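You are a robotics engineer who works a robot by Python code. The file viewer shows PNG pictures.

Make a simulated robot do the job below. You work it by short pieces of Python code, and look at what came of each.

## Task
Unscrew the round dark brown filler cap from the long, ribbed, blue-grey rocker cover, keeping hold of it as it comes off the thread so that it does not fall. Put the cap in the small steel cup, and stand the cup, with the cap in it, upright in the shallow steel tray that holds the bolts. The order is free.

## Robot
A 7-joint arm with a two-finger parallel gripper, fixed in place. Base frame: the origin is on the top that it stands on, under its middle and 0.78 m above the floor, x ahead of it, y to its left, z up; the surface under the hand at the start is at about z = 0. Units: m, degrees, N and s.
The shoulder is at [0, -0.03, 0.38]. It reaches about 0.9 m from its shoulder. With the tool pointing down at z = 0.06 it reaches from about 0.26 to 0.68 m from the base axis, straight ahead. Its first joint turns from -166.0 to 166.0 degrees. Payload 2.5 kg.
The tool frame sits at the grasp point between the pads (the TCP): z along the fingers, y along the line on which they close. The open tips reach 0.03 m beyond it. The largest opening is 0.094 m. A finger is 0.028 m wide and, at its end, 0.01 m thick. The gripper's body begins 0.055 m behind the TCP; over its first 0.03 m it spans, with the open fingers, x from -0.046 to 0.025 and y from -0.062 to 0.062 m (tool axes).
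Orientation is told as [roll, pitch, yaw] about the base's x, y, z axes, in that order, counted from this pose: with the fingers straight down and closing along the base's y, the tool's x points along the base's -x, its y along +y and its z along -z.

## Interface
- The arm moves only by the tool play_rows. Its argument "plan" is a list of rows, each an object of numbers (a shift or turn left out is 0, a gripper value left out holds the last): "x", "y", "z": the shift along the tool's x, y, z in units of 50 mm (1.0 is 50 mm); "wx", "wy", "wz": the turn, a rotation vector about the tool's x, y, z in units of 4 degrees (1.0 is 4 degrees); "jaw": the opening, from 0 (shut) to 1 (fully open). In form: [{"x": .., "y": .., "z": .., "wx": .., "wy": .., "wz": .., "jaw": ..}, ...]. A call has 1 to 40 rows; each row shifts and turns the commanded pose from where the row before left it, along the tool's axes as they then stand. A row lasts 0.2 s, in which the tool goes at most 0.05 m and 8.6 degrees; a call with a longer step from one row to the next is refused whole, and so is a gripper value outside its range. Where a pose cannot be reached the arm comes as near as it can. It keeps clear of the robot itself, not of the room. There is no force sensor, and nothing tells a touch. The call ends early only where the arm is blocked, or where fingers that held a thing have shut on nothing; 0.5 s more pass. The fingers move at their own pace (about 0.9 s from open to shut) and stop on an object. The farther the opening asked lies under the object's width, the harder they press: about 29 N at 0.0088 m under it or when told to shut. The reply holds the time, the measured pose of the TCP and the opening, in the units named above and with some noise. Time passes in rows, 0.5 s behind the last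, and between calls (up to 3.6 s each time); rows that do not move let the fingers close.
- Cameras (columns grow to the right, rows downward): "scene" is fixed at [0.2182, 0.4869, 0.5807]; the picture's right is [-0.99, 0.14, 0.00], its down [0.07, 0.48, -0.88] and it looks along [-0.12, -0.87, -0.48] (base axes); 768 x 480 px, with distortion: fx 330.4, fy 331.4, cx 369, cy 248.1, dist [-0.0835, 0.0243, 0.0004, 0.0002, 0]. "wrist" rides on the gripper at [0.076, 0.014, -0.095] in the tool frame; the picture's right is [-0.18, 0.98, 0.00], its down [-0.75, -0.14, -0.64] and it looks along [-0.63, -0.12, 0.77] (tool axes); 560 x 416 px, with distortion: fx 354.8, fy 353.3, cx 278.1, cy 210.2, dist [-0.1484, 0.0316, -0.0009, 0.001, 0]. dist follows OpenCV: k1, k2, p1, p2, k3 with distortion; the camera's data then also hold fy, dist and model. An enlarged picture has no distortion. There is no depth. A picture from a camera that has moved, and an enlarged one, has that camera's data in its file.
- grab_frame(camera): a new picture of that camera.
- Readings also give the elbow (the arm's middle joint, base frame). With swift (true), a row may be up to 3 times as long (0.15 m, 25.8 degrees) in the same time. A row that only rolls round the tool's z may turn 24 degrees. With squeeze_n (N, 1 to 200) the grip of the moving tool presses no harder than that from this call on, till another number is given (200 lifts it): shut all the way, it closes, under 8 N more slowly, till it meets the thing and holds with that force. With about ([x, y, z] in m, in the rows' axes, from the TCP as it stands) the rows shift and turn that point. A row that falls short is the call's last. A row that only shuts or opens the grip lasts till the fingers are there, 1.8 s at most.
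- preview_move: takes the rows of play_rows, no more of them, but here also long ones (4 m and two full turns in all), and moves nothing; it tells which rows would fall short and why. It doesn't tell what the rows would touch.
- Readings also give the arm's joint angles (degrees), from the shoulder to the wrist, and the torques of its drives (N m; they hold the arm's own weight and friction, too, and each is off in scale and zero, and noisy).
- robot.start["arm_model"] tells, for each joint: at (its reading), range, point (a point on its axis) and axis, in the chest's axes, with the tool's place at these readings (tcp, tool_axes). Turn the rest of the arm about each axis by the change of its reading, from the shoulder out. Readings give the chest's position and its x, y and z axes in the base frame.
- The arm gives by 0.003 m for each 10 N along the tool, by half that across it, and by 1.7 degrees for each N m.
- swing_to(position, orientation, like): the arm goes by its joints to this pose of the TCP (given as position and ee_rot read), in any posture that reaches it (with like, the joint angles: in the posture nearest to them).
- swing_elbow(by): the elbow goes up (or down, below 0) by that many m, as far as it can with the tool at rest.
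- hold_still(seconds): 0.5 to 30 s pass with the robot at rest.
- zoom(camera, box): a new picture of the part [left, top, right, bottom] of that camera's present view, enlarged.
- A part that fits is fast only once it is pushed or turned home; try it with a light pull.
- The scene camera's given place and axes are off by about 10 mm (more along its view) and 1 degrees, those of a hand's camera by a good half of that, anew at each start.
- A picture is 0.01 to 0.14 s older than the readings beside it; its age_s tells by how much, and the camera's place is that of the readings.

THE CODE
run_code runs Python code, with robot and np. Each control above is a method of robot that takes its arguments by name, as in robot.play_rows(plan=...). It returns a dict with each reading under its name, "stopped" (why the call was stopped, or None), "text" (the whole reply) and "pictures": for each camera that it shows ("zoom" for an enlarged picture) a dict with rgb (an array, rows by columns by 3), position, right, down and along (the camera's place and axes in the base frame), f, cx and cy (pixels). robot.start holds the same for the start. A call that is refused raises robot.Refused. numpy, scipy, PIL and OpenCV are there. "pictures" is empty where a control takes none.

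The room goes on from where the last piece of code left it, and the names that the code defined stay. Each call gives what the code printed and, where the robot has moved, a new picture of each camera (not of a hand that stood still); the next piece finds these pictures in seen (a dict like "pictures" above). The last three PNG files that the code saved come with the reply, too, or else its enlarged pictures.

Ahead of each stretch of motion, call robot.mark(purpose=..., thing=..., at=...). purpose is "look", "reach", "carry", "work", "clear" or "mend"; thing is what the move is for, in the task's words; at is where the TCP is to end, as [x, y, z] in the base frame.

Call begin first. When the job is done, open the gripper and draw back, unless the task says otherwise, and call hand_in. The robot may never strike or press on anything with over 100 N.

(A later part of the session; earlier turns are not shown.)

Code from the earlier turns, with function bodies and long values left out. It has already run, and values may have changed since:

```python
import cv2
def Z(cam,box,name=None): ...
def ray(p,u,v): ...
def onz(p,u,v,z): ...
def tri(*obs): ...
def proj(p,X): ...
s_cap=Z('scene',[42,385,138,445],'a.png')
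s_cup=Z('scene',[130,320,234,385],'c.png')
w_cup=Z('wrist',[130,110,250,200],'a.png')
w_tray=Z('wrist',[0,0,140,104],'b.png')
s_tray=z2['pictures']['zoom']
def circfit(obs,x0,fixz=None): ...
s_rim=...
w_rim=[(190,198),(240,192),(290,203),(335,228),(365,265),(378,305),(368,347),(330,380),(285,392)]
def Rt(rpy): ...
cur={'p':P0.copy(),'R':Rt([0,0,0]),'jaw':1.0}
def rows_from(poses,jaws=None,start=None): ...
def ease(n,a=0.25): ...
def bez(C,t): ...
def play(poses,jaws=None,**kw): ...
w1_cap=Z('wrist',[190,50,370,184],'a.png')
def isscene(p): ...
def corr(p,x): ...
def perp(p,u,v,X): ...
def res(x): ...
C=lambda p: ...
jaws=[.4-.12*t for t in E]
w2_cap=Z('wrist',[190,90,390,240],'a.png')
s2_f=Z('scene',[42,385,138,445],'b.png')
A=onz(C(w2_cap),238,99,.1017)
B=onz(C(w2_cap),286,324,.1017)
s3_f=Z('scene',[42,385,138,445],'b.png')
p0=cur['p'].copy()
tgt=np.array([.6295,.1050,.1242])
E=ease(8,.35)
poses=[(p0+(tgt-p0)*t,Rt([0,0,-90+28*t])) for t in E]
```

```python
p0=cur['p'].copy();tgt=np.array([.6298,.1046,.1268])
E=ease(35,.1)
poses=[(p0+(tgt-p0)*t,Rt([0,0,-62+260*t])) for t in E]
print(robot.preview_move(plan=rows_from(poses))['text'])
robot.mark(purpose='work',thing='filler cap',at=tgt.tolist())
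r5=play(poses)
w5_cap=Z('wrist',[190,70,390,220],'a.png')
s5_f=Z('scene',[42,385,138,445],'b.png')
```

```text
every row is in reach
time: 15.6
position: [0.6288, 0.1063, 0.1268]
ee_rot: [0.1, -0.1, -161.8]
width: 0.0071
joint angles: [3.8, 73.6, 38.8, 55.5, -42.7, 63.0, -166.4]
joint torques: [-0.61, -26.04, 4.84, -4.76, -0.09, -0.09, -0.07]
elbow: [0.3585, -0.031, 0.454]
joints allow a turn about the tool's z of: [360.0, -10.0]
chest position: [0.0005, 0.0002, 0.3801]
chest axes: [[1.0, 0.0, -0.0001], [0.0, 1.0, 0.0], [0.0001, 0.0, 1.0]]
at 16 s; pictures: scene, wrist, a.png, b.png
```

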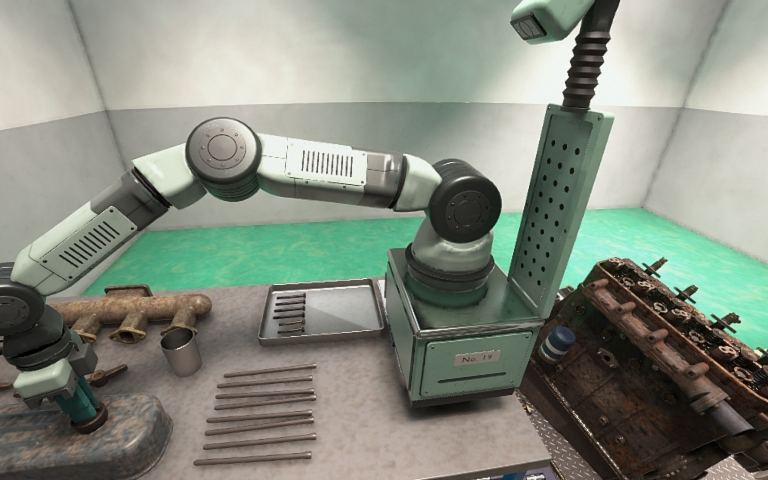

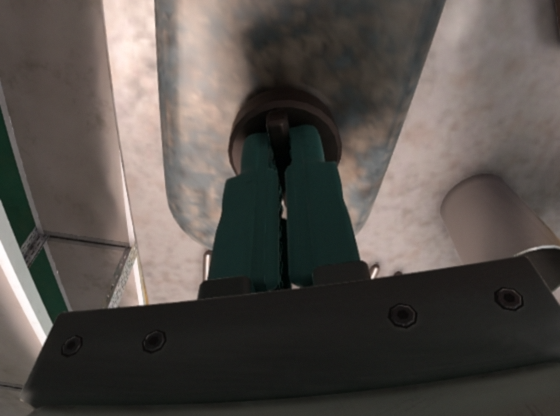

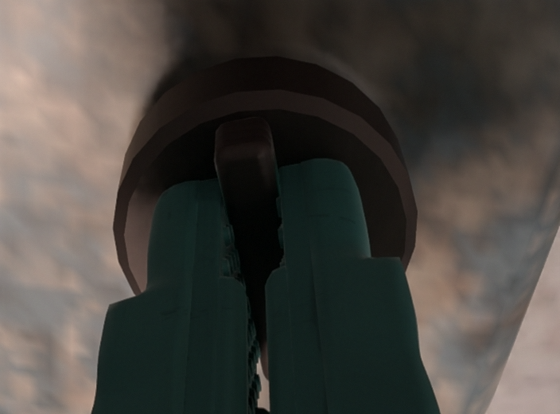

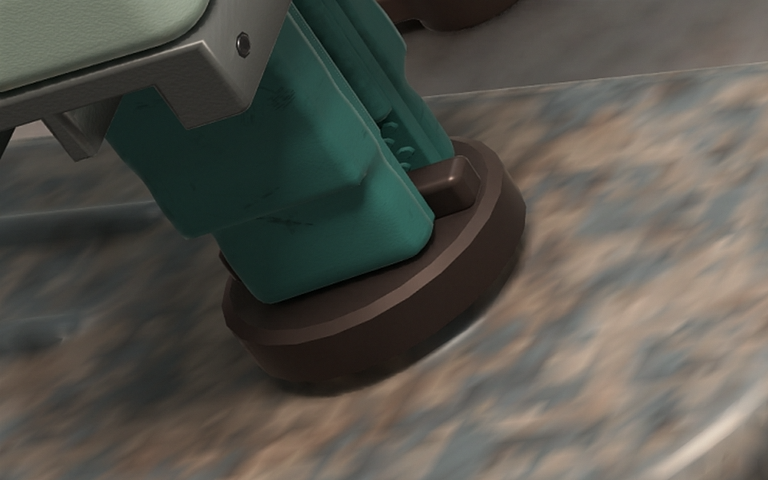

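```python
p0=cur['p'].copy();tgt=p0+[0,0,.003]
robot.mark(purpose='work',thing='filler cap',at=tgt.tolist())
r6=play([(p0+(tgt-p0)*t,cur['R']) for t in (.33,.67,1)])
w6_cap=Z('wrist',[190,70,390,220],'a.png')
s6_f=Z('scene',[42,385,138,445],'b.png')
def shift(a,b,box):
    l,t,r,bt=box;g=lambda p:cv2.cvtColor(p['rgb'],cv2.COLOR_RGB2GRAY).astype(np.float32)
    m=25;T=g(a)[t:bt,l:r];S=g(b)[t-m:bt+m,l-m:r+m]
    c=cv2.matchTemplate(S,T,cv2.TM_CCOEFF_NORMED);_,v,_,loc=cv2.minMaxLoc(c);return loc[0]-m,loc[1]-m,round(v,2)
print('cover',shift(s5_f,s6_f,(560,130,720,380)),'cap',shift(s5_f,s6_f,(440,160,515,290)),'finger',shift(s5_f,s6_f,(200,130,400,250)))
```

```text
time: 16.4
position: [0.6298, 0.1042, 0.126]
ee_rot: [0.1, -0.2, -161.8]
width: 0.0071
joint angles: [3.9, 73.5, 38.8, 55.5, -42.6, 63.1, -166.5]
joint torques: [-1.13, -29.2, 6.44, -5.86, 0.27, 0.31, -0.05]
elbow: [0.3603, -0.0319, 0.4555]
joints allow a turn about the tool's z of: [360.0, -10.0]
chest position: [0.0005, 0.0002, 0.3801]
chest axes: [[1.0, 0.0, -0.0002], [0.0, 1.0, 0.0], [0.0002, 0.0, 1.0]]
cover (0, -4, 1.0) cap (0, -4, 0.99) finger (0, -4, 1.0)
at 16 s; pictures: scene, wrist, a.png, b.png
```

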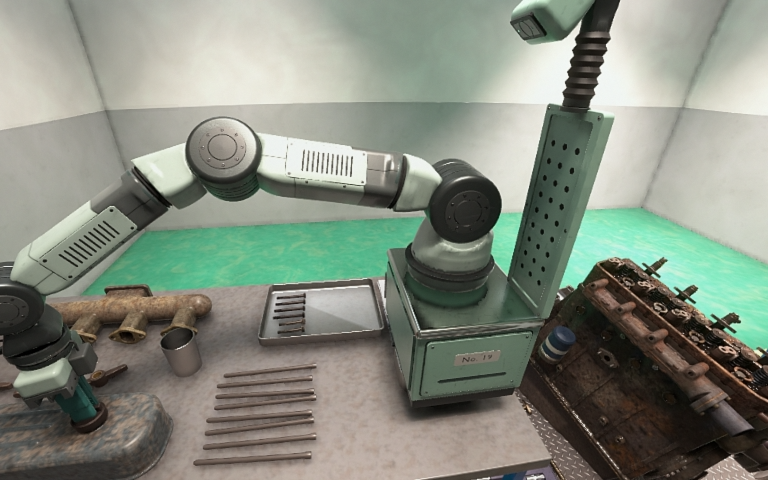

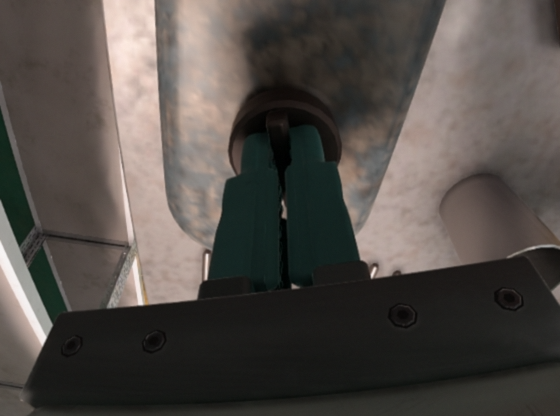

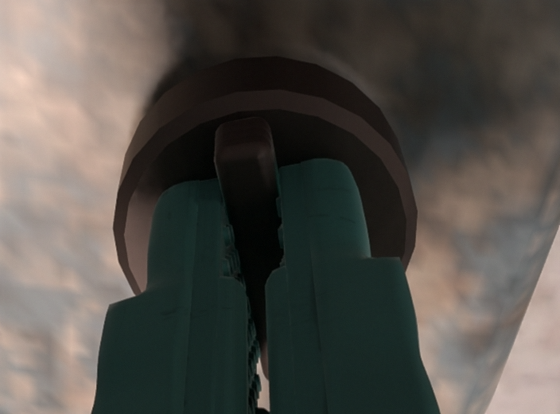

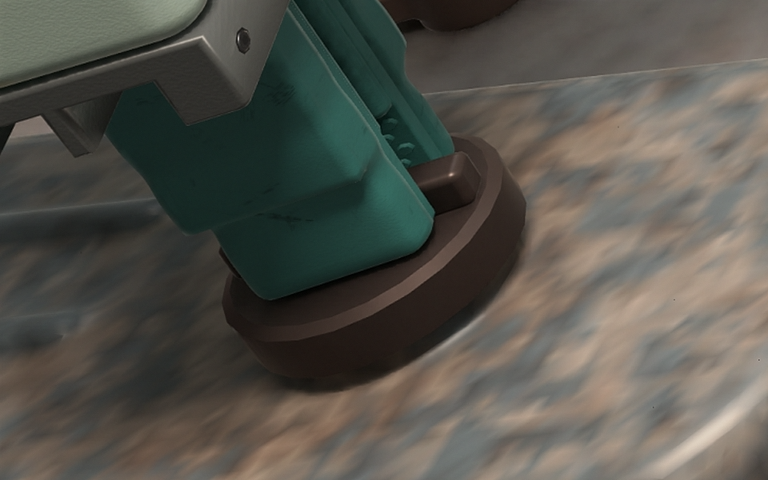

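```python
pg=np.array([.6298,.1046,.1262])
E=ease(19,.18)
poses=[(pg+[0,0,.0015],cur['R']),(pg,cur['R']),(pg,cur['R'])]+[(pg,Rt([0,0,198-360*t])) for t in E]
jaws=[0,0,.66]+[.66]*len(E)
rows=rows_from(poses,jaws);print(max(abs(r['wz']) for r in rows)*4)
pv=robot.preview_move(plan=rows)['text'];print(pv)
if 'every row is in reach' in pv:
    robot.mark(purpose='reach',thing='filler cap',at=pg.tolist())
    r7=play(poses,jaws)
    w7_cap=Z('wrist',[190,70,390,220],'a.png')
    s7_f=Z('scene',[42,385,138,445],'b.png')
```

```text
23.030304
every row is in reach
time: 21.7
position: [0.63, 0.1041, 0.1257]
ee_rot: [-0.3, 0.0, -162.0]
width: 0.062
joint angles: [-24.0, 71.0, -28.2, 55.6, 31.5, 59.9, 159.0]
joint torques: [-1.24, -23.99, -6.45, -5.2, 0.04, -0.1, -0.03]
elbow: [0.3348, 0.1009, 0.4678]
joints allow a turn about the tool's z of: [20.0, -360.0]
chest position: [0.0005, 0.0002, 0.3801]
chest axes: [[1.0, 0.0, 0.0], [0.0, 1.0, 0.0], [0.0, 0.0, 1.0]]
at 22 s; pictures: scene, wrist, a.png, b.png
```

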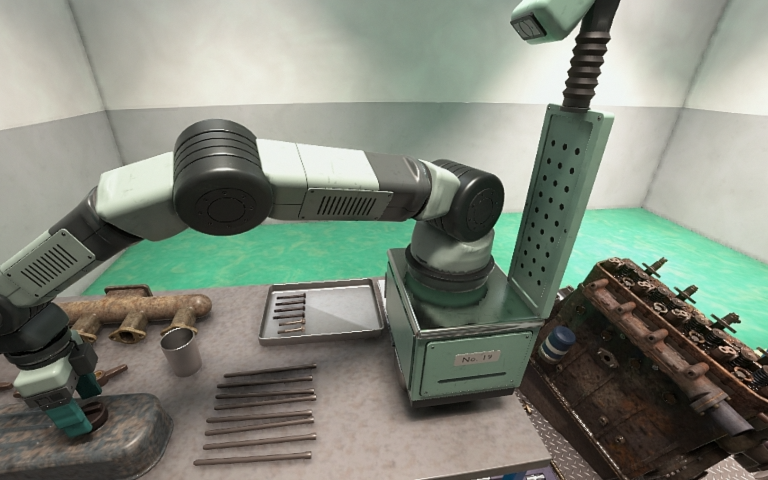

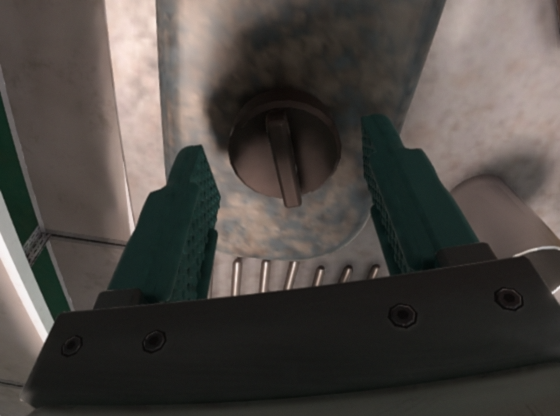

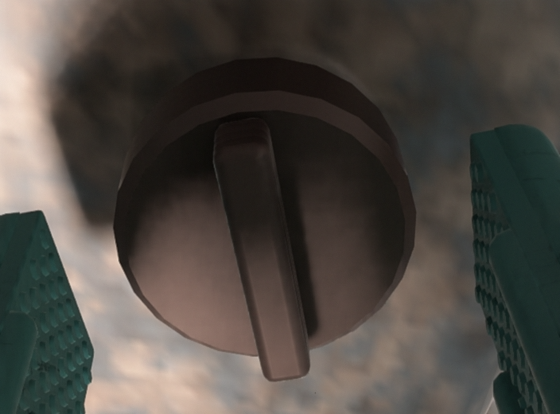

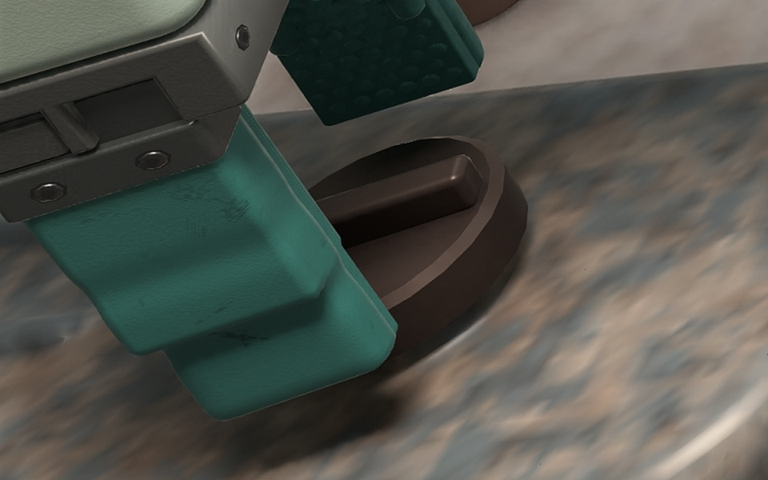

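```python
p0=cur['p'].copy();tgt=p0+[0,0,.0038]
E=ease(25,.12)
poses=[(p0,cur['R'])]+[(p0+np.array([0,0,.0015*t+.0023*t**3]),Rt([0,0,-162+184*t])) for t in E]
robot.mark(purpose='work',thing='filler cap',at=tgt.tolist())
r8=play(poses,[0]*len(poses))
w8_cap=Z('wrist',[190,70,390,220],'a.png')
s8_f=Z('scene',[42,385,138,445],'b.png')
print('cover',shift(s7_f,s8_f,(560,130,720,380)),shift(s_cap,s8_f,(560,130,720,380)),'cap',shift(s3_f,s8_f,(470,180,520,270)))
```

```text
time: 28.0
position: [0.6282, 0.1048, 0.1292]
ee_rot: [0.1, -0.1, 21.9]
width: 0.0069
joint angles: [-8.8, 68.1, 7.4, 55.8, -8.1, 56.5, -5.8]
joint torques: [-0.85, -29.43, -0.02, -7.98, -0.12, -0.53, -0.07]
elbow: [0.3501, 0.031, 0.4823]
joints allow a turn about the tool's z of: [200.0, -180.0]
chest position: [0.0005, 0.0002, 0.3801]
chest axes: [[1.0, 0.0, -0.0002], [0.0, 1.0, 0.0], [0.0002, 0.0, 1.0]]
cover (3, -3, 0.9) (3, 1, 0.9) cap (-2, -12, 0.95)
at 28 s; pictures: scene, wrist, a.png, b.png
```

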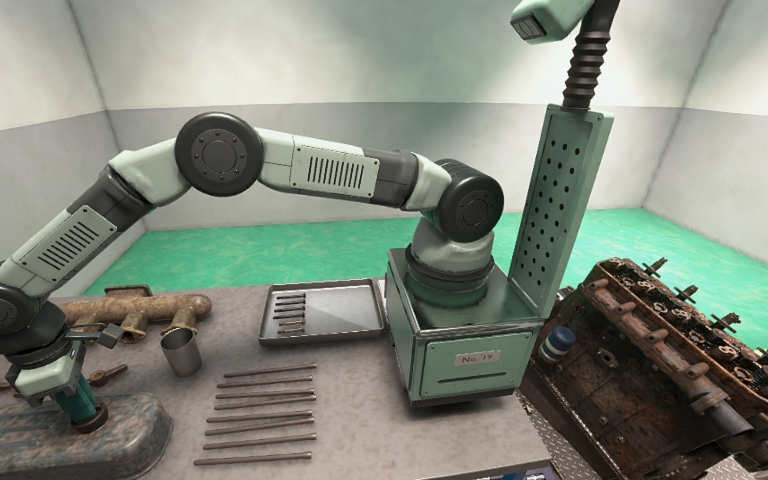

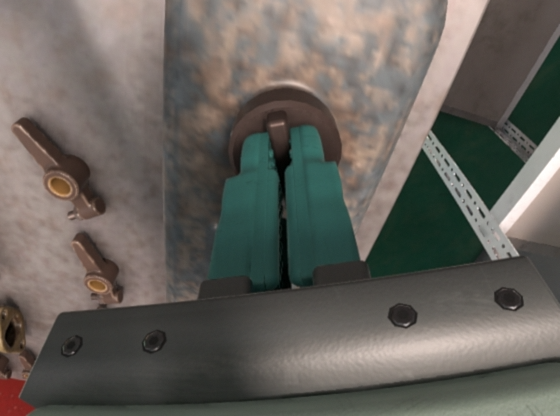

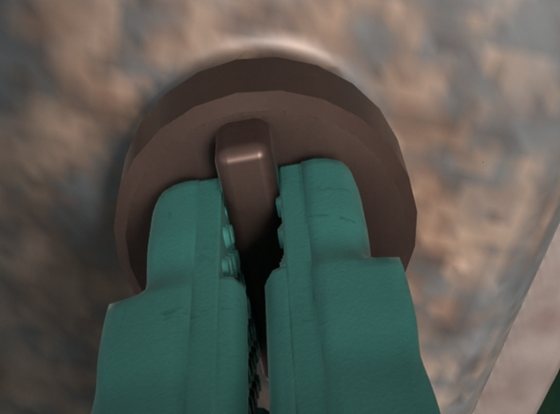

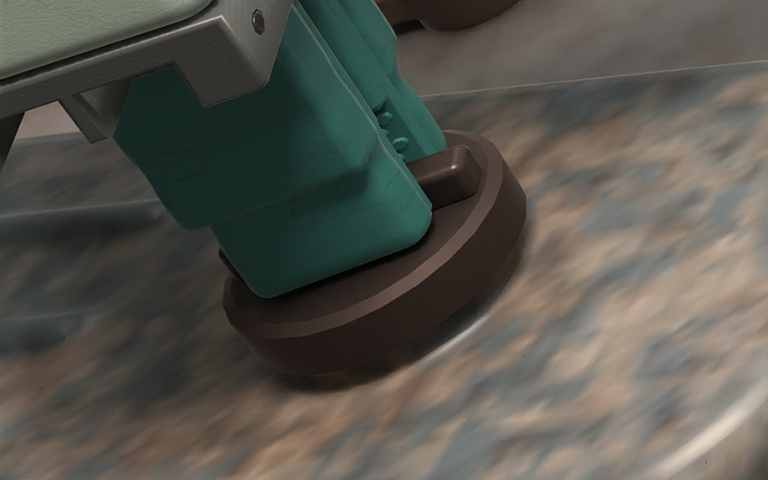

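```python
p0=cur['p'].copy();tgt=p0+[0,0,.0007]
E=ease(13,.18)
poses=[(p0+(tgt-p0)*t,Rt([0,0,22+88*t])) for t in E]
robot.mark(purpose='work',thing='filler cap',at=tgt.tolist())
r9=play(poses)
w9_cap=Z('wrist',[190,70,390,220],'a.png')
s9_f=Z('scene',[42,385,138,445],'b.png')
print('cover',shift(s8_f,s9_f,(560,130,720,380)),'cap',shift(s8_f,s9_f,(470,180,520,270)))
```

```text
time: 30.9
position: [0.6302, 0.1057, 0.1313]
ee_rot: [0.0, 0.1, 110.1]
width: 0.0069
joint angles: [-1.8, 69.8, 24.0, 55.6, -26.5, 59.3, -85.2]
joint torques: [-0.69, -25.49, 2.31, -5.23, 0.02, -0.32, 0.01]
elbow: [0.3538, -0.0036, 0.475]
joints allow a turn about the tool's z of: [290.0, -100.0]
chest position: [0.0005, 0.0002, 0.3801]
chest axes: [[1.0, 0.0, 0.0], [0.0, 1.0, 0.0], [0.0, 0.0, 1.0]]
cover (2, -4, 0.9) cap (-10, -10, 0.95)
at 31 s; pictures: scene, wrist, a.png, b.png
```

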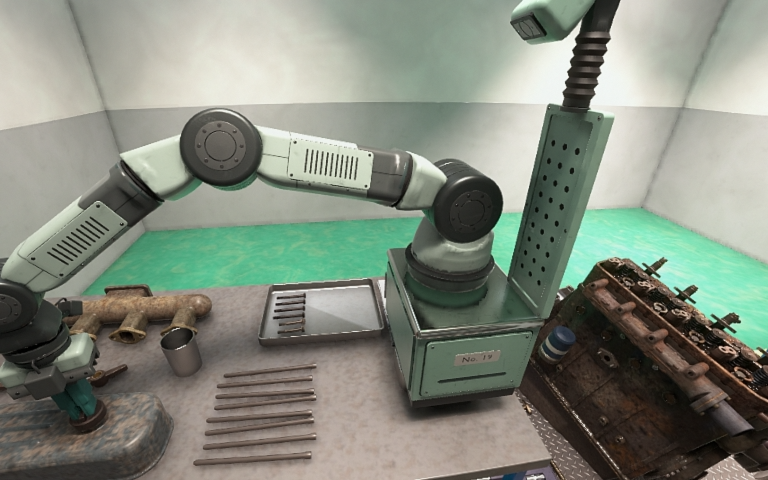

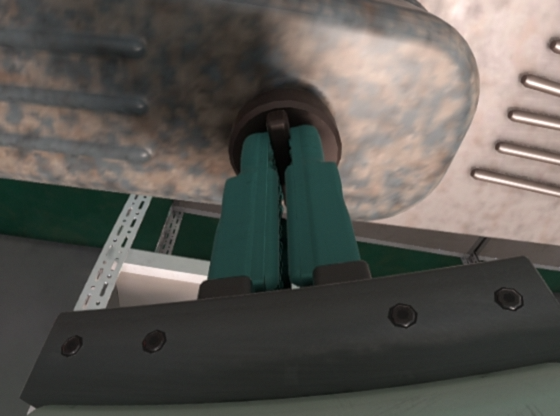

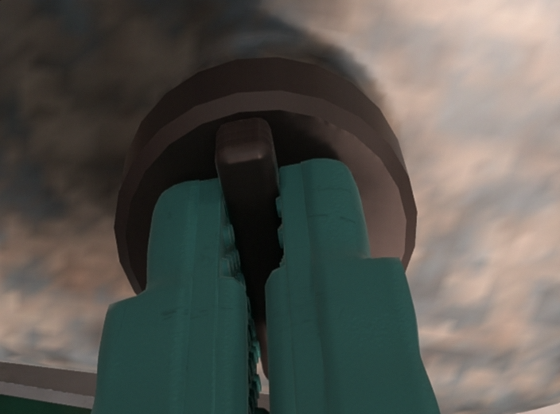

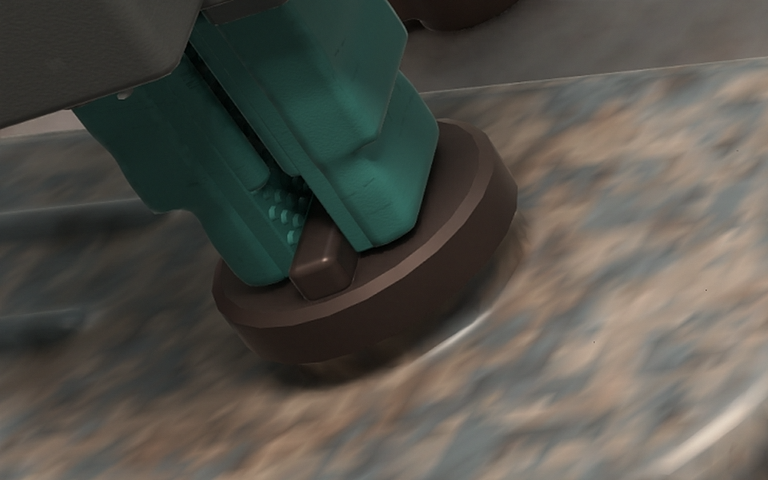

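```python
p0=cur['p'].copy();tgt=np.array([.550,-.0695,.175])
robot.mark(purpose='carry',thing='filler cap',at=tgt.tolist())
r10=play([(p0+[0,0,d],cur['R']) for d in (.002,.005,.009)])
s10_f=Z('scene',[42,385,138,445],'b.png')
sh=shift(s9_f,s10_f,(560,130,720,380));print('cover',sh)
if abs(sh[0])<=3 and abs(sh[1])<=4 and r10['joint torques'][1]>-28 and r10['width']>.005:
    p0=cur['p'].copy();E=ease(14,.35)
    poses=[(bez([p0,p0+[0,0,.06],[.62,.085,.195],[.555,-.06,.195],tgt],t),Rt([0,0,110-20*t*t])) for t in E]
    r11=play(poses)
    w11=Z('wrist',[170,20,390,200],'a.png')
    s11=Z('scene',[100,270,250,385],'c.png')
```

```text
time: 31.9
position: [0.6302, 0.1052, 0.1412]
ee_rot: [0.2, 0.2, 109.9]
width: 0.0069
joint angles: [-1.8, 68.9, 24.1, 55.7, -26.3, 59.9, -85.1]
joint torques: [-0.65, -25.04, 2.37, -5.1, 0.13, 0.02, -0.02]
elbow: [0.3539, -0.0034, 0.4807]
joints allow a turn about the tool's z of: [290.0, -100.0]
chest position: [0.0005, 0.0002, 0.3801]
chest axes: [[1.0, 0.0, 0.0], [0.0, 1.0, 0.0], [0.0, 0.0, 1.0]]
cover (0, 0, 1.0)
time: 34.8
position: [0.5484, -0.0685, 0.1757]
ee_rot: [0.1, -0.2, 90.0]
width: 0.0069
joint angles: [18.3, 51.2, 22.0, 87.6, -23.7, 45.9, -77.1]
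joint torques: [-0.15, -21.36, 1.62, -4.4, 0.02, -0.17, -0.07]
elbow: [0.2951, -0.1137, 0.5808]
joints allow a turn about the tool's z of: [310.0, -120.0]
chest position: [0.0005, 0.0002, 0.3801]
chest axes: [[1.0, 0.0, 0.0], [0.0, 1.0, 0.0], [0.0, 0.0, 1.0]]
at 35 s; pictures: scene, wrist, b.png, a.png, c.png
```

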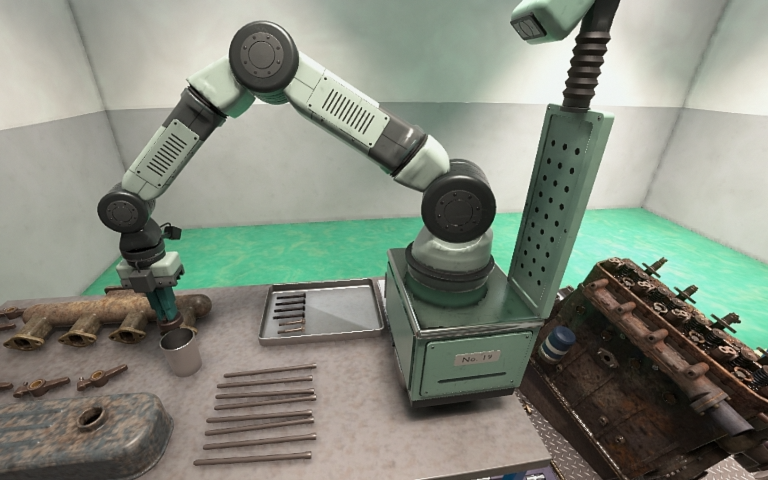

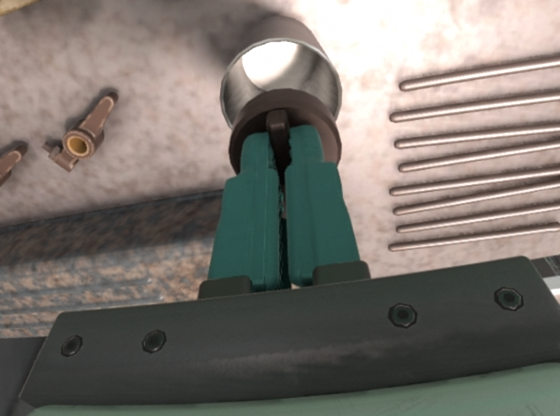

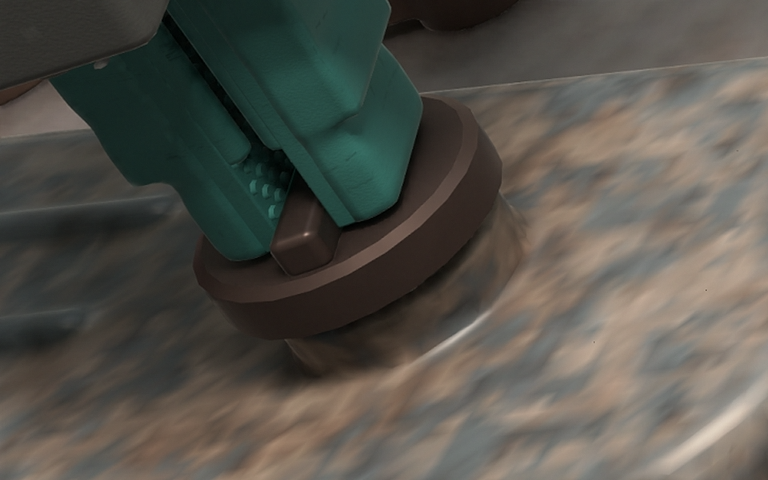

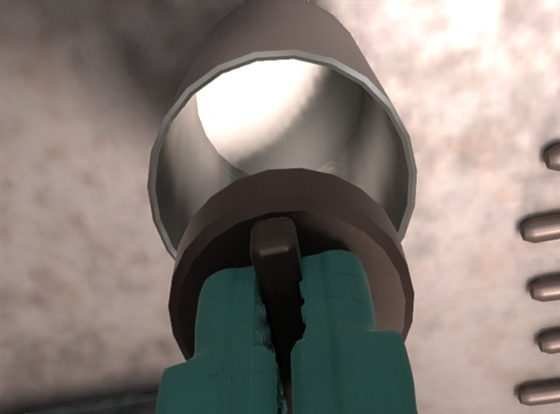

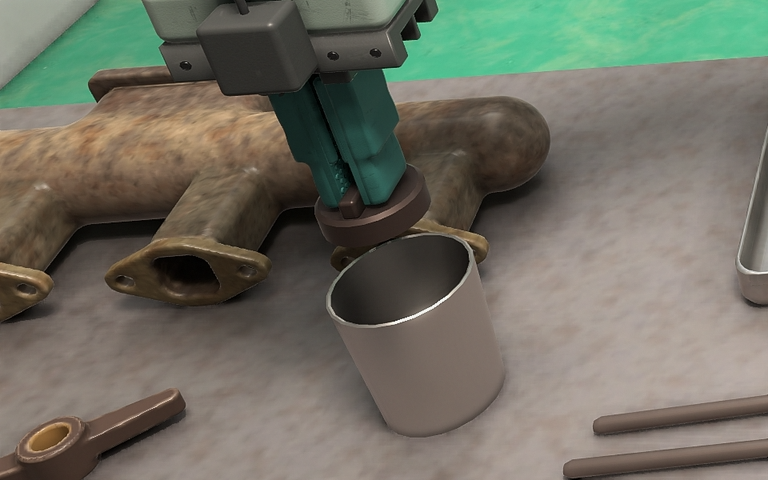

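```python
w11_rim=[(148,190),(152,148),(180,95),(215,67),(255,52),(300,50),(338,62),(372,83),(398,115),(415,165),(413,208),(160,232)]
print('rim',circfit([(C(w11),w11_rim),(C(s_cup),s_rim),(C(w_cup),w_rim)],[.55,-.07,.084,.034]))
print('rim wrist only',circfit([(C(w11),w11_rim)],[.55,-.07,.084,.034],.0845), w11['position'])
s11b=Z('scene',[120,275,210,340],'a.png')
w11b=Z('wrist',[170,110,400,310],'b.png')
for i in range(3):
    g=robot.grab_frame(camera='wrist');print(g.get('position'),g['pictures']['wrist']['position'])
```

```text
rim (array([ 0.5496, -0.0692,  0.0846,  0.0338]), np.float64(0.0008194045958943574))
rim wrist only (array([ 0.5497, -0.0693,  0.0845,  0.0336]), np.float64(0.00027946117012762894)) [ 0.534  -0.1455  0.2701]
None [ 0.534  -0.1455  0.2701]
None [ 0.534  -0.1455  0.2701]
None [ 0.534  -0.1455  0.2701]
at 35 s; pictures: a.png, b.png
```

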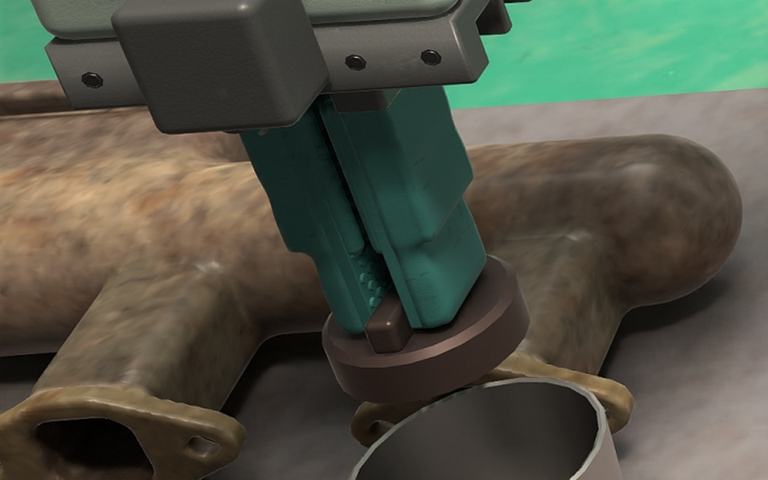

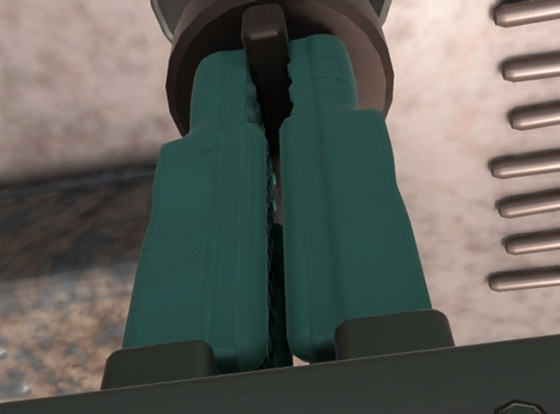

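```python
P11=np.array([.5488,-.0688,.1755]);R11=Rt([0,0,90])
def ontoolx(p,u,v,x):
    o,d=ray(p,u,v);o=R11.T@(o-P11);d=R11.T@d;return o+d*(x-o[0])/d[0]
for uv in [(193,80),(190,135),(161,146),(151,220),(136,272),(122,348),(107,353),(352,70),(384,112),(398,190),(418,240),(432,309),(447,313)]:print('w',uv,ontoolx(C(w11b),*uv,.014))
for uv in [(350,334),(412,328),(288,249),(268,192),(243,135),(425,245),(388,108),(335,110)]:print('s',uv,ontoolx(C(s11b),*uv,-.014))
print('cap lower edge',[ (z,circfit([(C(s11b),[(338,388),(360,401),(400,401),(450,387),(495,361),(520,337),(530,315)])],[.55,-.07,z,.024],z)) for z in(.125,.128,.131)])
print('cup floor',[(z,circfit([(C(w11),[(197,105),(203,130),(222,157),(245,170),(330,163),(352,138),(363,105)])],[.55,-.07,z,.028],z)) for z in(0,.003,.006)])
```

```text
w (193, 80) [ 0.014  -0.0139  0.0195]
w (190, 135) [ 0.014  -0.013   0.0012]
w (161, 146) [ 0.014  -0.0177 -0.0006]
w (151, 220) [ 0.014  -0.0171 -0.0193]
w (136, 272) [ 0.014  -0.0179 -0.0296]
w (122, 348) [ 0.014  -0.0179 -0.0423]
w (107, 353) [ 0.014  -0.0197 -0.0427]
w (352, 70) [0.014  0.015  0.0132]
w (384, 112) [ 0.014   0.0186 -0.0015]
w (398, 190) [ 0.014   0.0179 -0.0209]
w (418, 240) [ 0.014   0.0188 -0.0312]
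w (432, 309) [ 0.014   0.0185 -0.0425]
w (447, 313) [ 0.014   0.02   -0.0434]
s (350, 334) [-0.014  -0.0116  0.0296]
s (412, 328) [-0.014   0.0044  0.0293]
s (288, 249) [-0.014  -0.0181 -0.0006]
s (268, 192) [-0.014  -0.0172 -0.0196]
s (243, 135) [-0.014  -0.0175 -0.0381]
s (425, 245) [-0.014   0.0154  0.0015]
s (388, 108) [-0.014   0.019  -0.0434]
s (335, 110) [-0.014   0.0063 -0.0439]
cap lower edge [(0.125, (array([ 0.5536, -0.0753,  0.125 ,  0.0251]), np.float64(0.00042606015299937947))), (0.128, (array([ 0.5514, -0.0717,  0.128 ,  0.025 ]), np.float64(0.00042323394676082107))), (0.131, (array([ 0.5492, -0.0681,  0.131 ,  0.0248]), np.float64(0.0004204107221359929)))]
cup floor [(0, (array([ 0.5495, -0.0686,  0.    ,  0.0286]), np.float64(0.0006166066538794875))), (0.003, (array([ 0.5494, -0.0695,  0.003 ,  0.0283]), np.float64(0.0006097986002152785))), (0.006, (array([ 0.5492, -0.0703,  0.006 ,  0.028 ]), np.float64(0.0006029910659054519)))]
at 35 s; pictures: none, as the robot has not moved
```

```python
p0=cur['p'].copy();tgt=np.array([.5503,-.0697,.0488])
robot.mark(purpose='carry',thing='filler cap',at=tgt.tolist())
E=ease(12,.4)
r12=play([(p0+(tgt-p0)*t,Rt([0,0,90])) for t in E])
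w12=Z('wrist',[120,60,460,312],'a.png')
s12=Z('scene',[130,320,234,385],'c.png')
print(shift(s_cup,s12,(300,300,545,420)))
```

```text
time: 37.4
position: [0.5497, -0.0696, 0.0503]
ee_rot: [0.1, -0.2, 90.1]
width: 0.0069
joint angles: [15.3, 65.3, 17.3, 83.4, -27.5, 35.5, -75.0]
joint torques: [-1.67, -21.04, 1.38, -4.07, 0.11, -0.35, -0.02]
elbow: [0.3394, -0.1095, 0.4991]
joints allow a turn about the tool's z of: [310.0, -120.0]
chest position: [0.0005, 0.0002, 0.3801]
chest axes: [[1.0, 0.0, 0.0], [0.0, 1.0, 0.0], [0.0, 0.0, 1.0]]
(1, 0, 0.51)
at 37 s; pictures: scene, wrist, a.png, c.png
```

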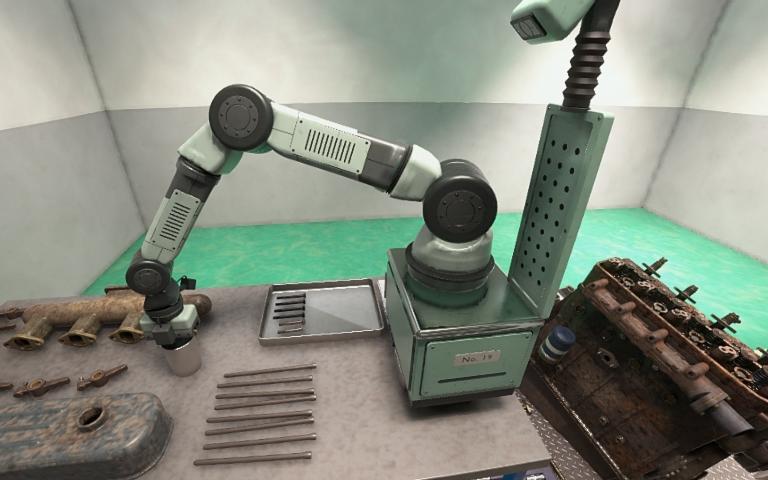

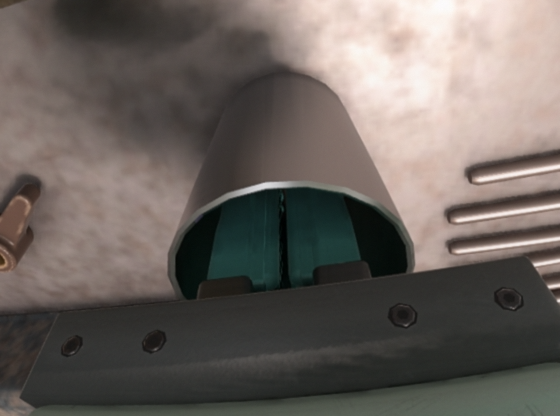

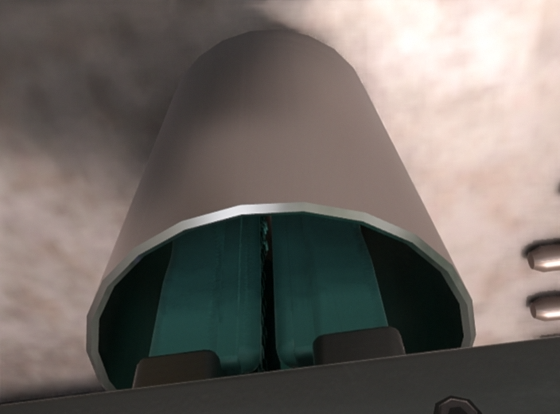

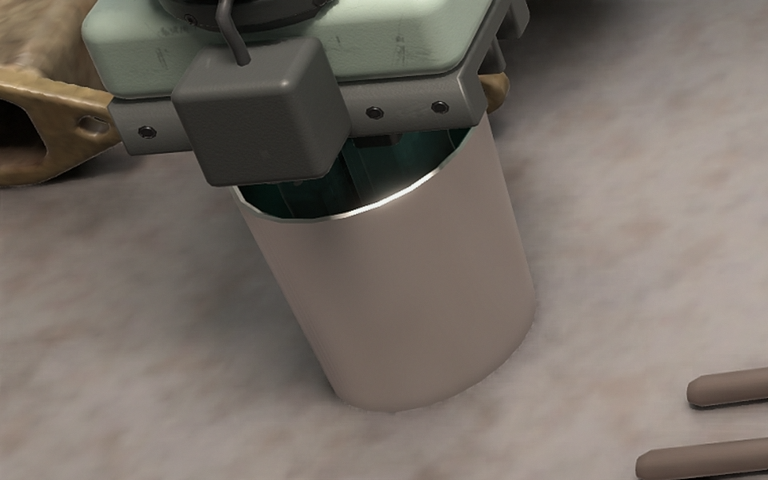

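```python
p0=cur['p'].copy();tgt=np.array([.5500,-.0695,.135])
robot.mark(purpose='clear',thing='filler cap',at=tgt.tolist())
E=ease(8,.4)
poses=[(p0,cur['R'])]+[(p0+(tgt-p0)*t,cur['R']) for t in E]
jaws=[.15 if q[2]<.125 else 1. for q,_ in poses]
r13=play(poses,jaws)
w13=Z('wrist',[140,30,440,255],'a.png')
s13=Z('scene',[110,300,240,385],'c.png')
```

```text
time: 39.9
position: [0.5484, -0.0685, 0.135]
ee_rot: [-0.2, -0.1, 90.2]
width: 0.0938
joint angles: [17.1, 55.2, 20.3, 87.5, -25.2, 41.7, -76.1]
joint torques: [-1.05, -20.96, 1.62, -4.49, 0.04, -0.14, -0.05]
elbow: [0.3099, -0.113, 0.5639]
joints allow a turn about the tool's z of: [310.0, -120.0]
chest position: [0.0005, 0.0002, 0.3801]
chest axes: [[1.0, 0.0, 0.0], [0.0, 1.0, 0.0], [0.0, 0.0, 1.0]]
at 40 s; pictures: scene, wrist, a.png, c.png
```

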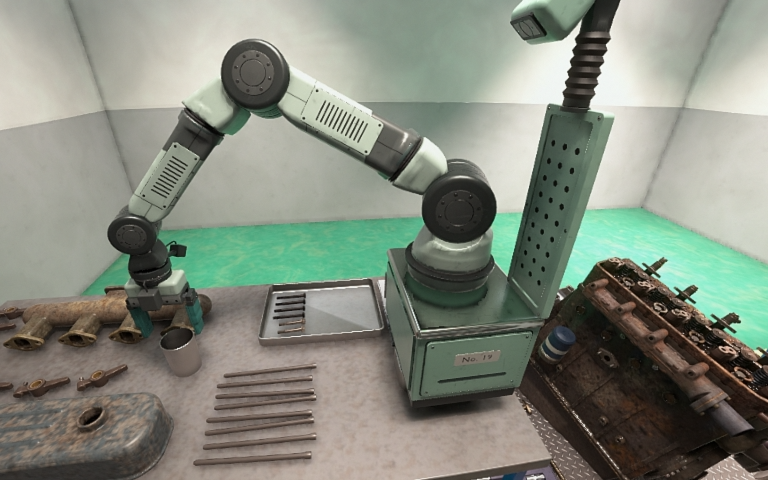

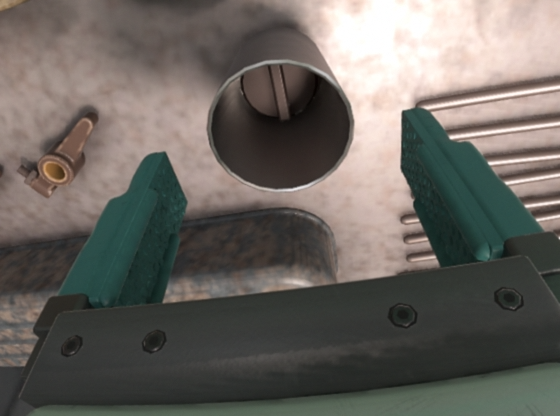

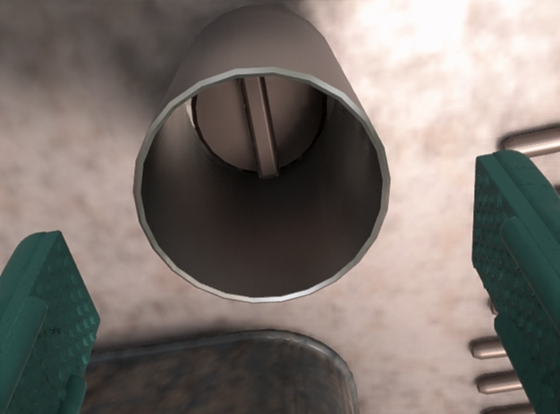

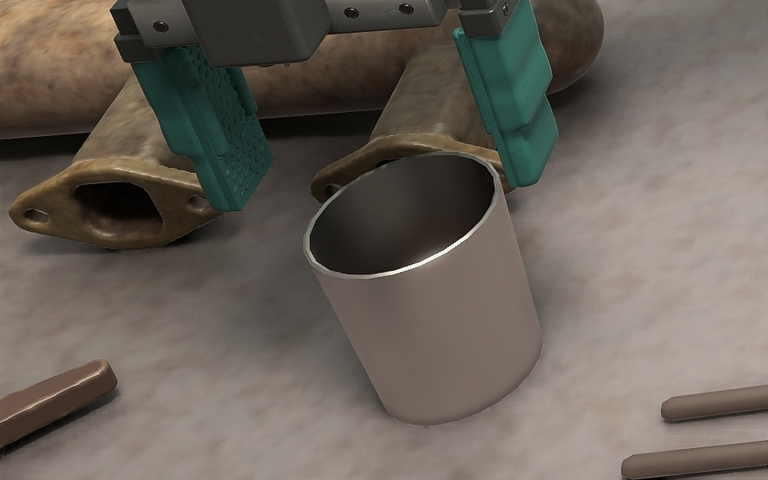

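```python
print('tray corner',tri((C(s_tray),146,350),(C(w_tray),455,228)))
for uv in [(140,352),(188,139),(594,110),(642,308)]: print('tray',onz(C(s_tray),*uv,0.02))
for uv in [(335,178),(331,312)]: print('bolt head',onz(C(s_tray),*uv,0.009))
p0=cur['p'].copy();tgt=np.array([.5503,-.0697,.082])
robot.mark(purpose='reach',thing='steel cup',at=tgt.tolist())
E=ease(6,.4)
poses=[(p0+(tgt-p0)*t,cur['R']) for t in E]+[(tgt,cur['R'])]
r14=play(poses,[1]*6+[0],squeeze_n=20)
s14=Z('scene',[110,300,240,385],'c.png')
p0=cur['p'].copy();T=np.array([.215,-.218,.105]);E=ease(18,.35)
carry=[(bez([p0,p0+[0,0,.085],p0+[-.03,-.01,.085],T+[.04,.01,.06],T+[0,0,.06],T],t),Rt([0,0,90-30*t])) for t in E]
print(robot.preview_move(plan=rows_from(carry+[(T-[0,0,.022],Rt([0,0,60])),(T+[0,0,.1],Rt([0,0,60]))]))['text'])
```

```text
tray corner (array([ 0.398 , -0.1232,  0.0172]), [0.0013, 0.0013])
tray [ 0.3991 -0.1193  0.02  ]
tray [ 0.3998 -0.3364  0.02  ]
tray [ 0.0979 -0.3372  0.02  ]
tray [ 0.0984 -0.1191  0.02  ]
bolt head [ 0.2924 -0.2902  0.009 ]
bolt head [ 0.29   -0.1515  0.009 ]
time: 42.7
position: [0.5507, -0.0683, 0.0824]
ee_rot: [-0.2, -0.1, 90.2]
width: 0.0673
joint angles: [15.8, 61.3, 18.3, 85.6, -26.8, 37.3, -75.2]
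joint torques: [-0.56, -21.45, 1.77, -4.1, 0.13, 0.04, -0.05]
elbow: [0.3293, -0.1104, 0.5226]
joints allow a turn about the tool's z of: [310.0, -120.0]
chest position: [0.0005, 0.0002, 0.3801]
chest axes: [[1.0, 0.0, 0.0], [0.0, 1.0, 0.0], [0.0, 0.0, 1.0]]
every row is in reach
at 43 s; pictures: scene, wrist, c.png
```

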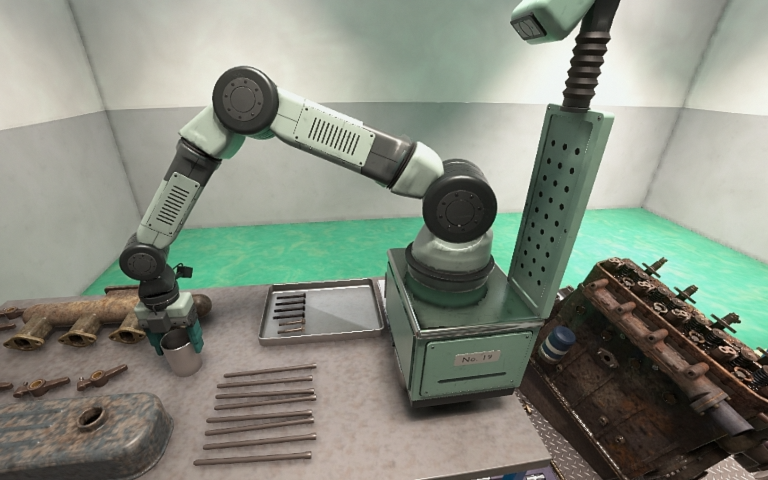

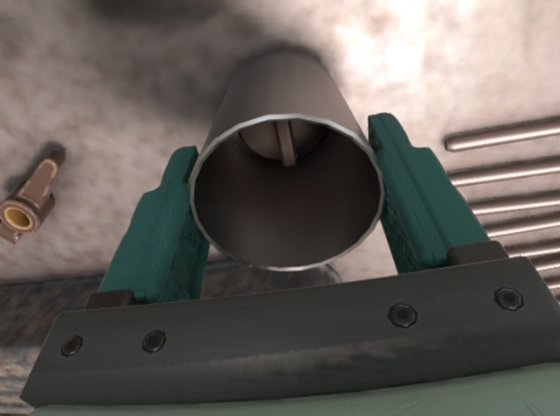

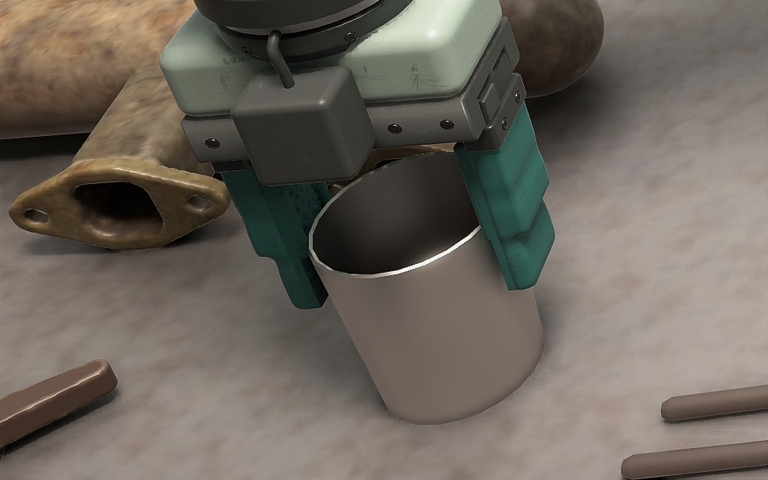

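```python
T=np.array([.212,-.228,.102])
carry=[(bez([p0,p0+[0,0,.085],p0+[-.03,-.01,.085],T+[.04,.01,.06],T+[0,0,.06],T],t),Rt([0,0,90-30*t])) for t in E]
robot.mark(purpose='carry',thing='steel cup',at=[.212,-.228,.0835])
r15=play(carry)
s15=Z('scene',[250,240,410,350],'c.png')
```

```text
Traceback (most recent call last):
  File "code25", line 5, in <module>
    r15=play(carry)
  File "code6", line 19, in play
    r=robot.play_rows(plan=rows_from(poses,jaws),**kw)
Refused: row 9 steps farther than a row can; nothing moved
at 43 s; pictures: scene, wrist
```

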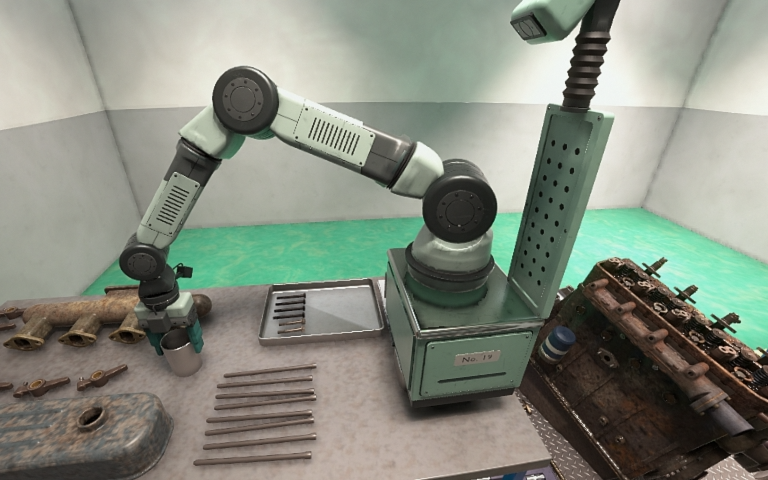

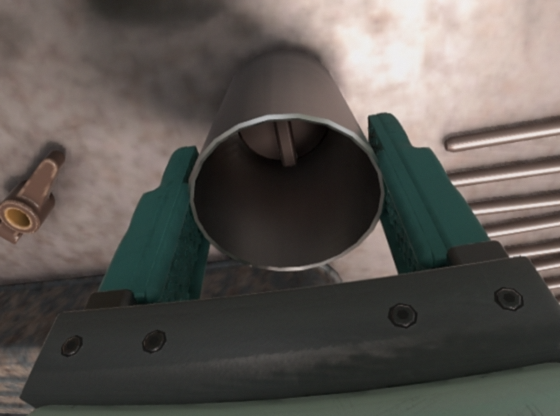

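```python
E=ease(22,.2)
carry=[(bez([p0,p0+[0,0,.085],p0+[-.03,-.01,.085],T+[.04,.01,.06],T+[0,0,.06],T],t),Rt([0,0,90-30*t])) for t in E]
print(np.linalg.norm(np.diff([q for q,_ in carry],axis=0),axis=1).max())
robot.mark(purpose='carry',thing='steel cup',at=[.212,-.228,.0835])
r15=play(carry)
s15=Z('scene',[250,240,410,350],'c.png')
```

```text
0.03696767811560518
time: 47.5
position: [0.2128, -0.2278, 0.1032]
ee_rot: [0.1, 0.1, 60.1]
width: 0.0673
joint angles: [40.8, 40.5, -2.2, 141.7, -29.2, -2.6, -73.4]
joint torques: [-1.08, -14.43, -2.1, -1.04, 0.12, -0.14, -0.05]
elbow: [0.2023, -0.2063, 0.6345]
joints allow a turn about the tool's z of: [360.0, -160.0]
chest position: [0.0005, 0.0002, 0.3801]
chest axes: [[1.0, 0.0, 0.0], [0.0, 1.0, 0.0], [0.0, 0.0, 1.0]]
at 48 s; pictures: scene, wrist, c.png
```

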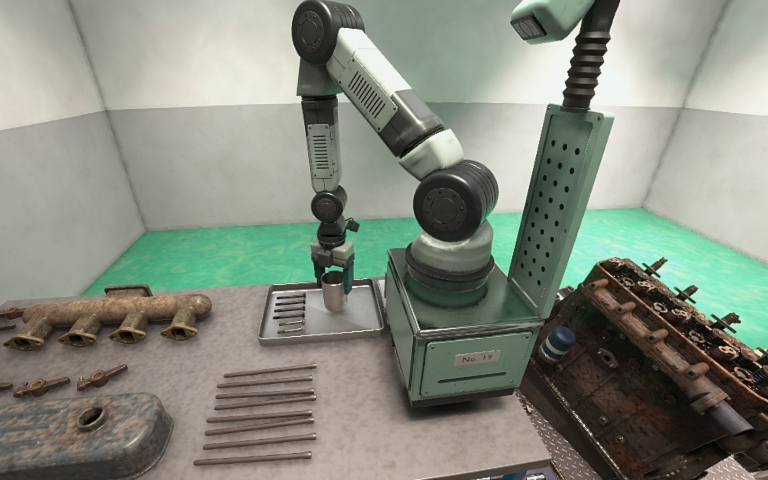

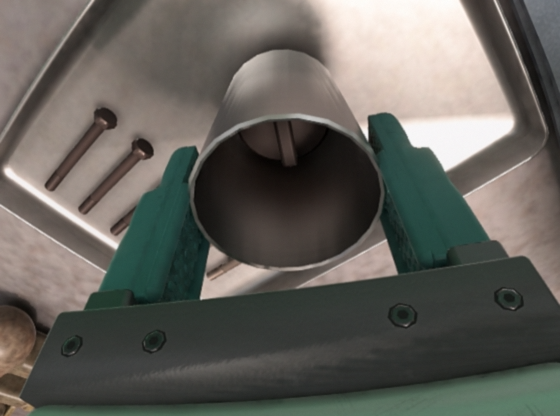

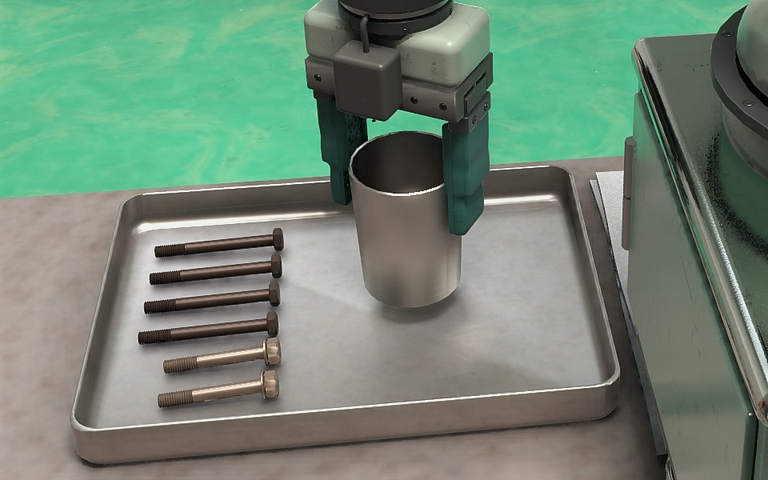

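```python
p0=cur['p'].copy();tgt=np.array([.212,-.228,.0832])
poses=[(p0+(tgt-p0)*t,cur['R']) for t in (.2,.5,.75,.92,1)]
print(robot.preview_move(plan=rows_from(poses))['text'])
r16=play(poses)
s16=Z('scene',[290,255,380,335],'c.png')
```

```text
every row is in reach
time: 48.6
position: [0.212, -0.2292, 0.0864]
ee_rot: [0.0, 0.1, 60.1]
width: 0.0673
joint angles: [39.3, 43.9, -3.9, 140.8, -28.9, -5.3, -73.4]
joint torques: [-1.14, -12.04, -1.35, -0.97, 0.07, -0.32, 0.02]
elbow: [0.2191, -0.208, 0.619]
joints allow a turn about the tool's z of: [360.0, -150.0]
chest position: [0.0005, 0.0002, 0.3801]
chest axes: [[1.0, 0.0, 0.0001], [0.0, 1.0, -0.0001], [-0.0001, 0.0001, 1.0]]
at 49 s; pictures: scene, wrist, c.png
```

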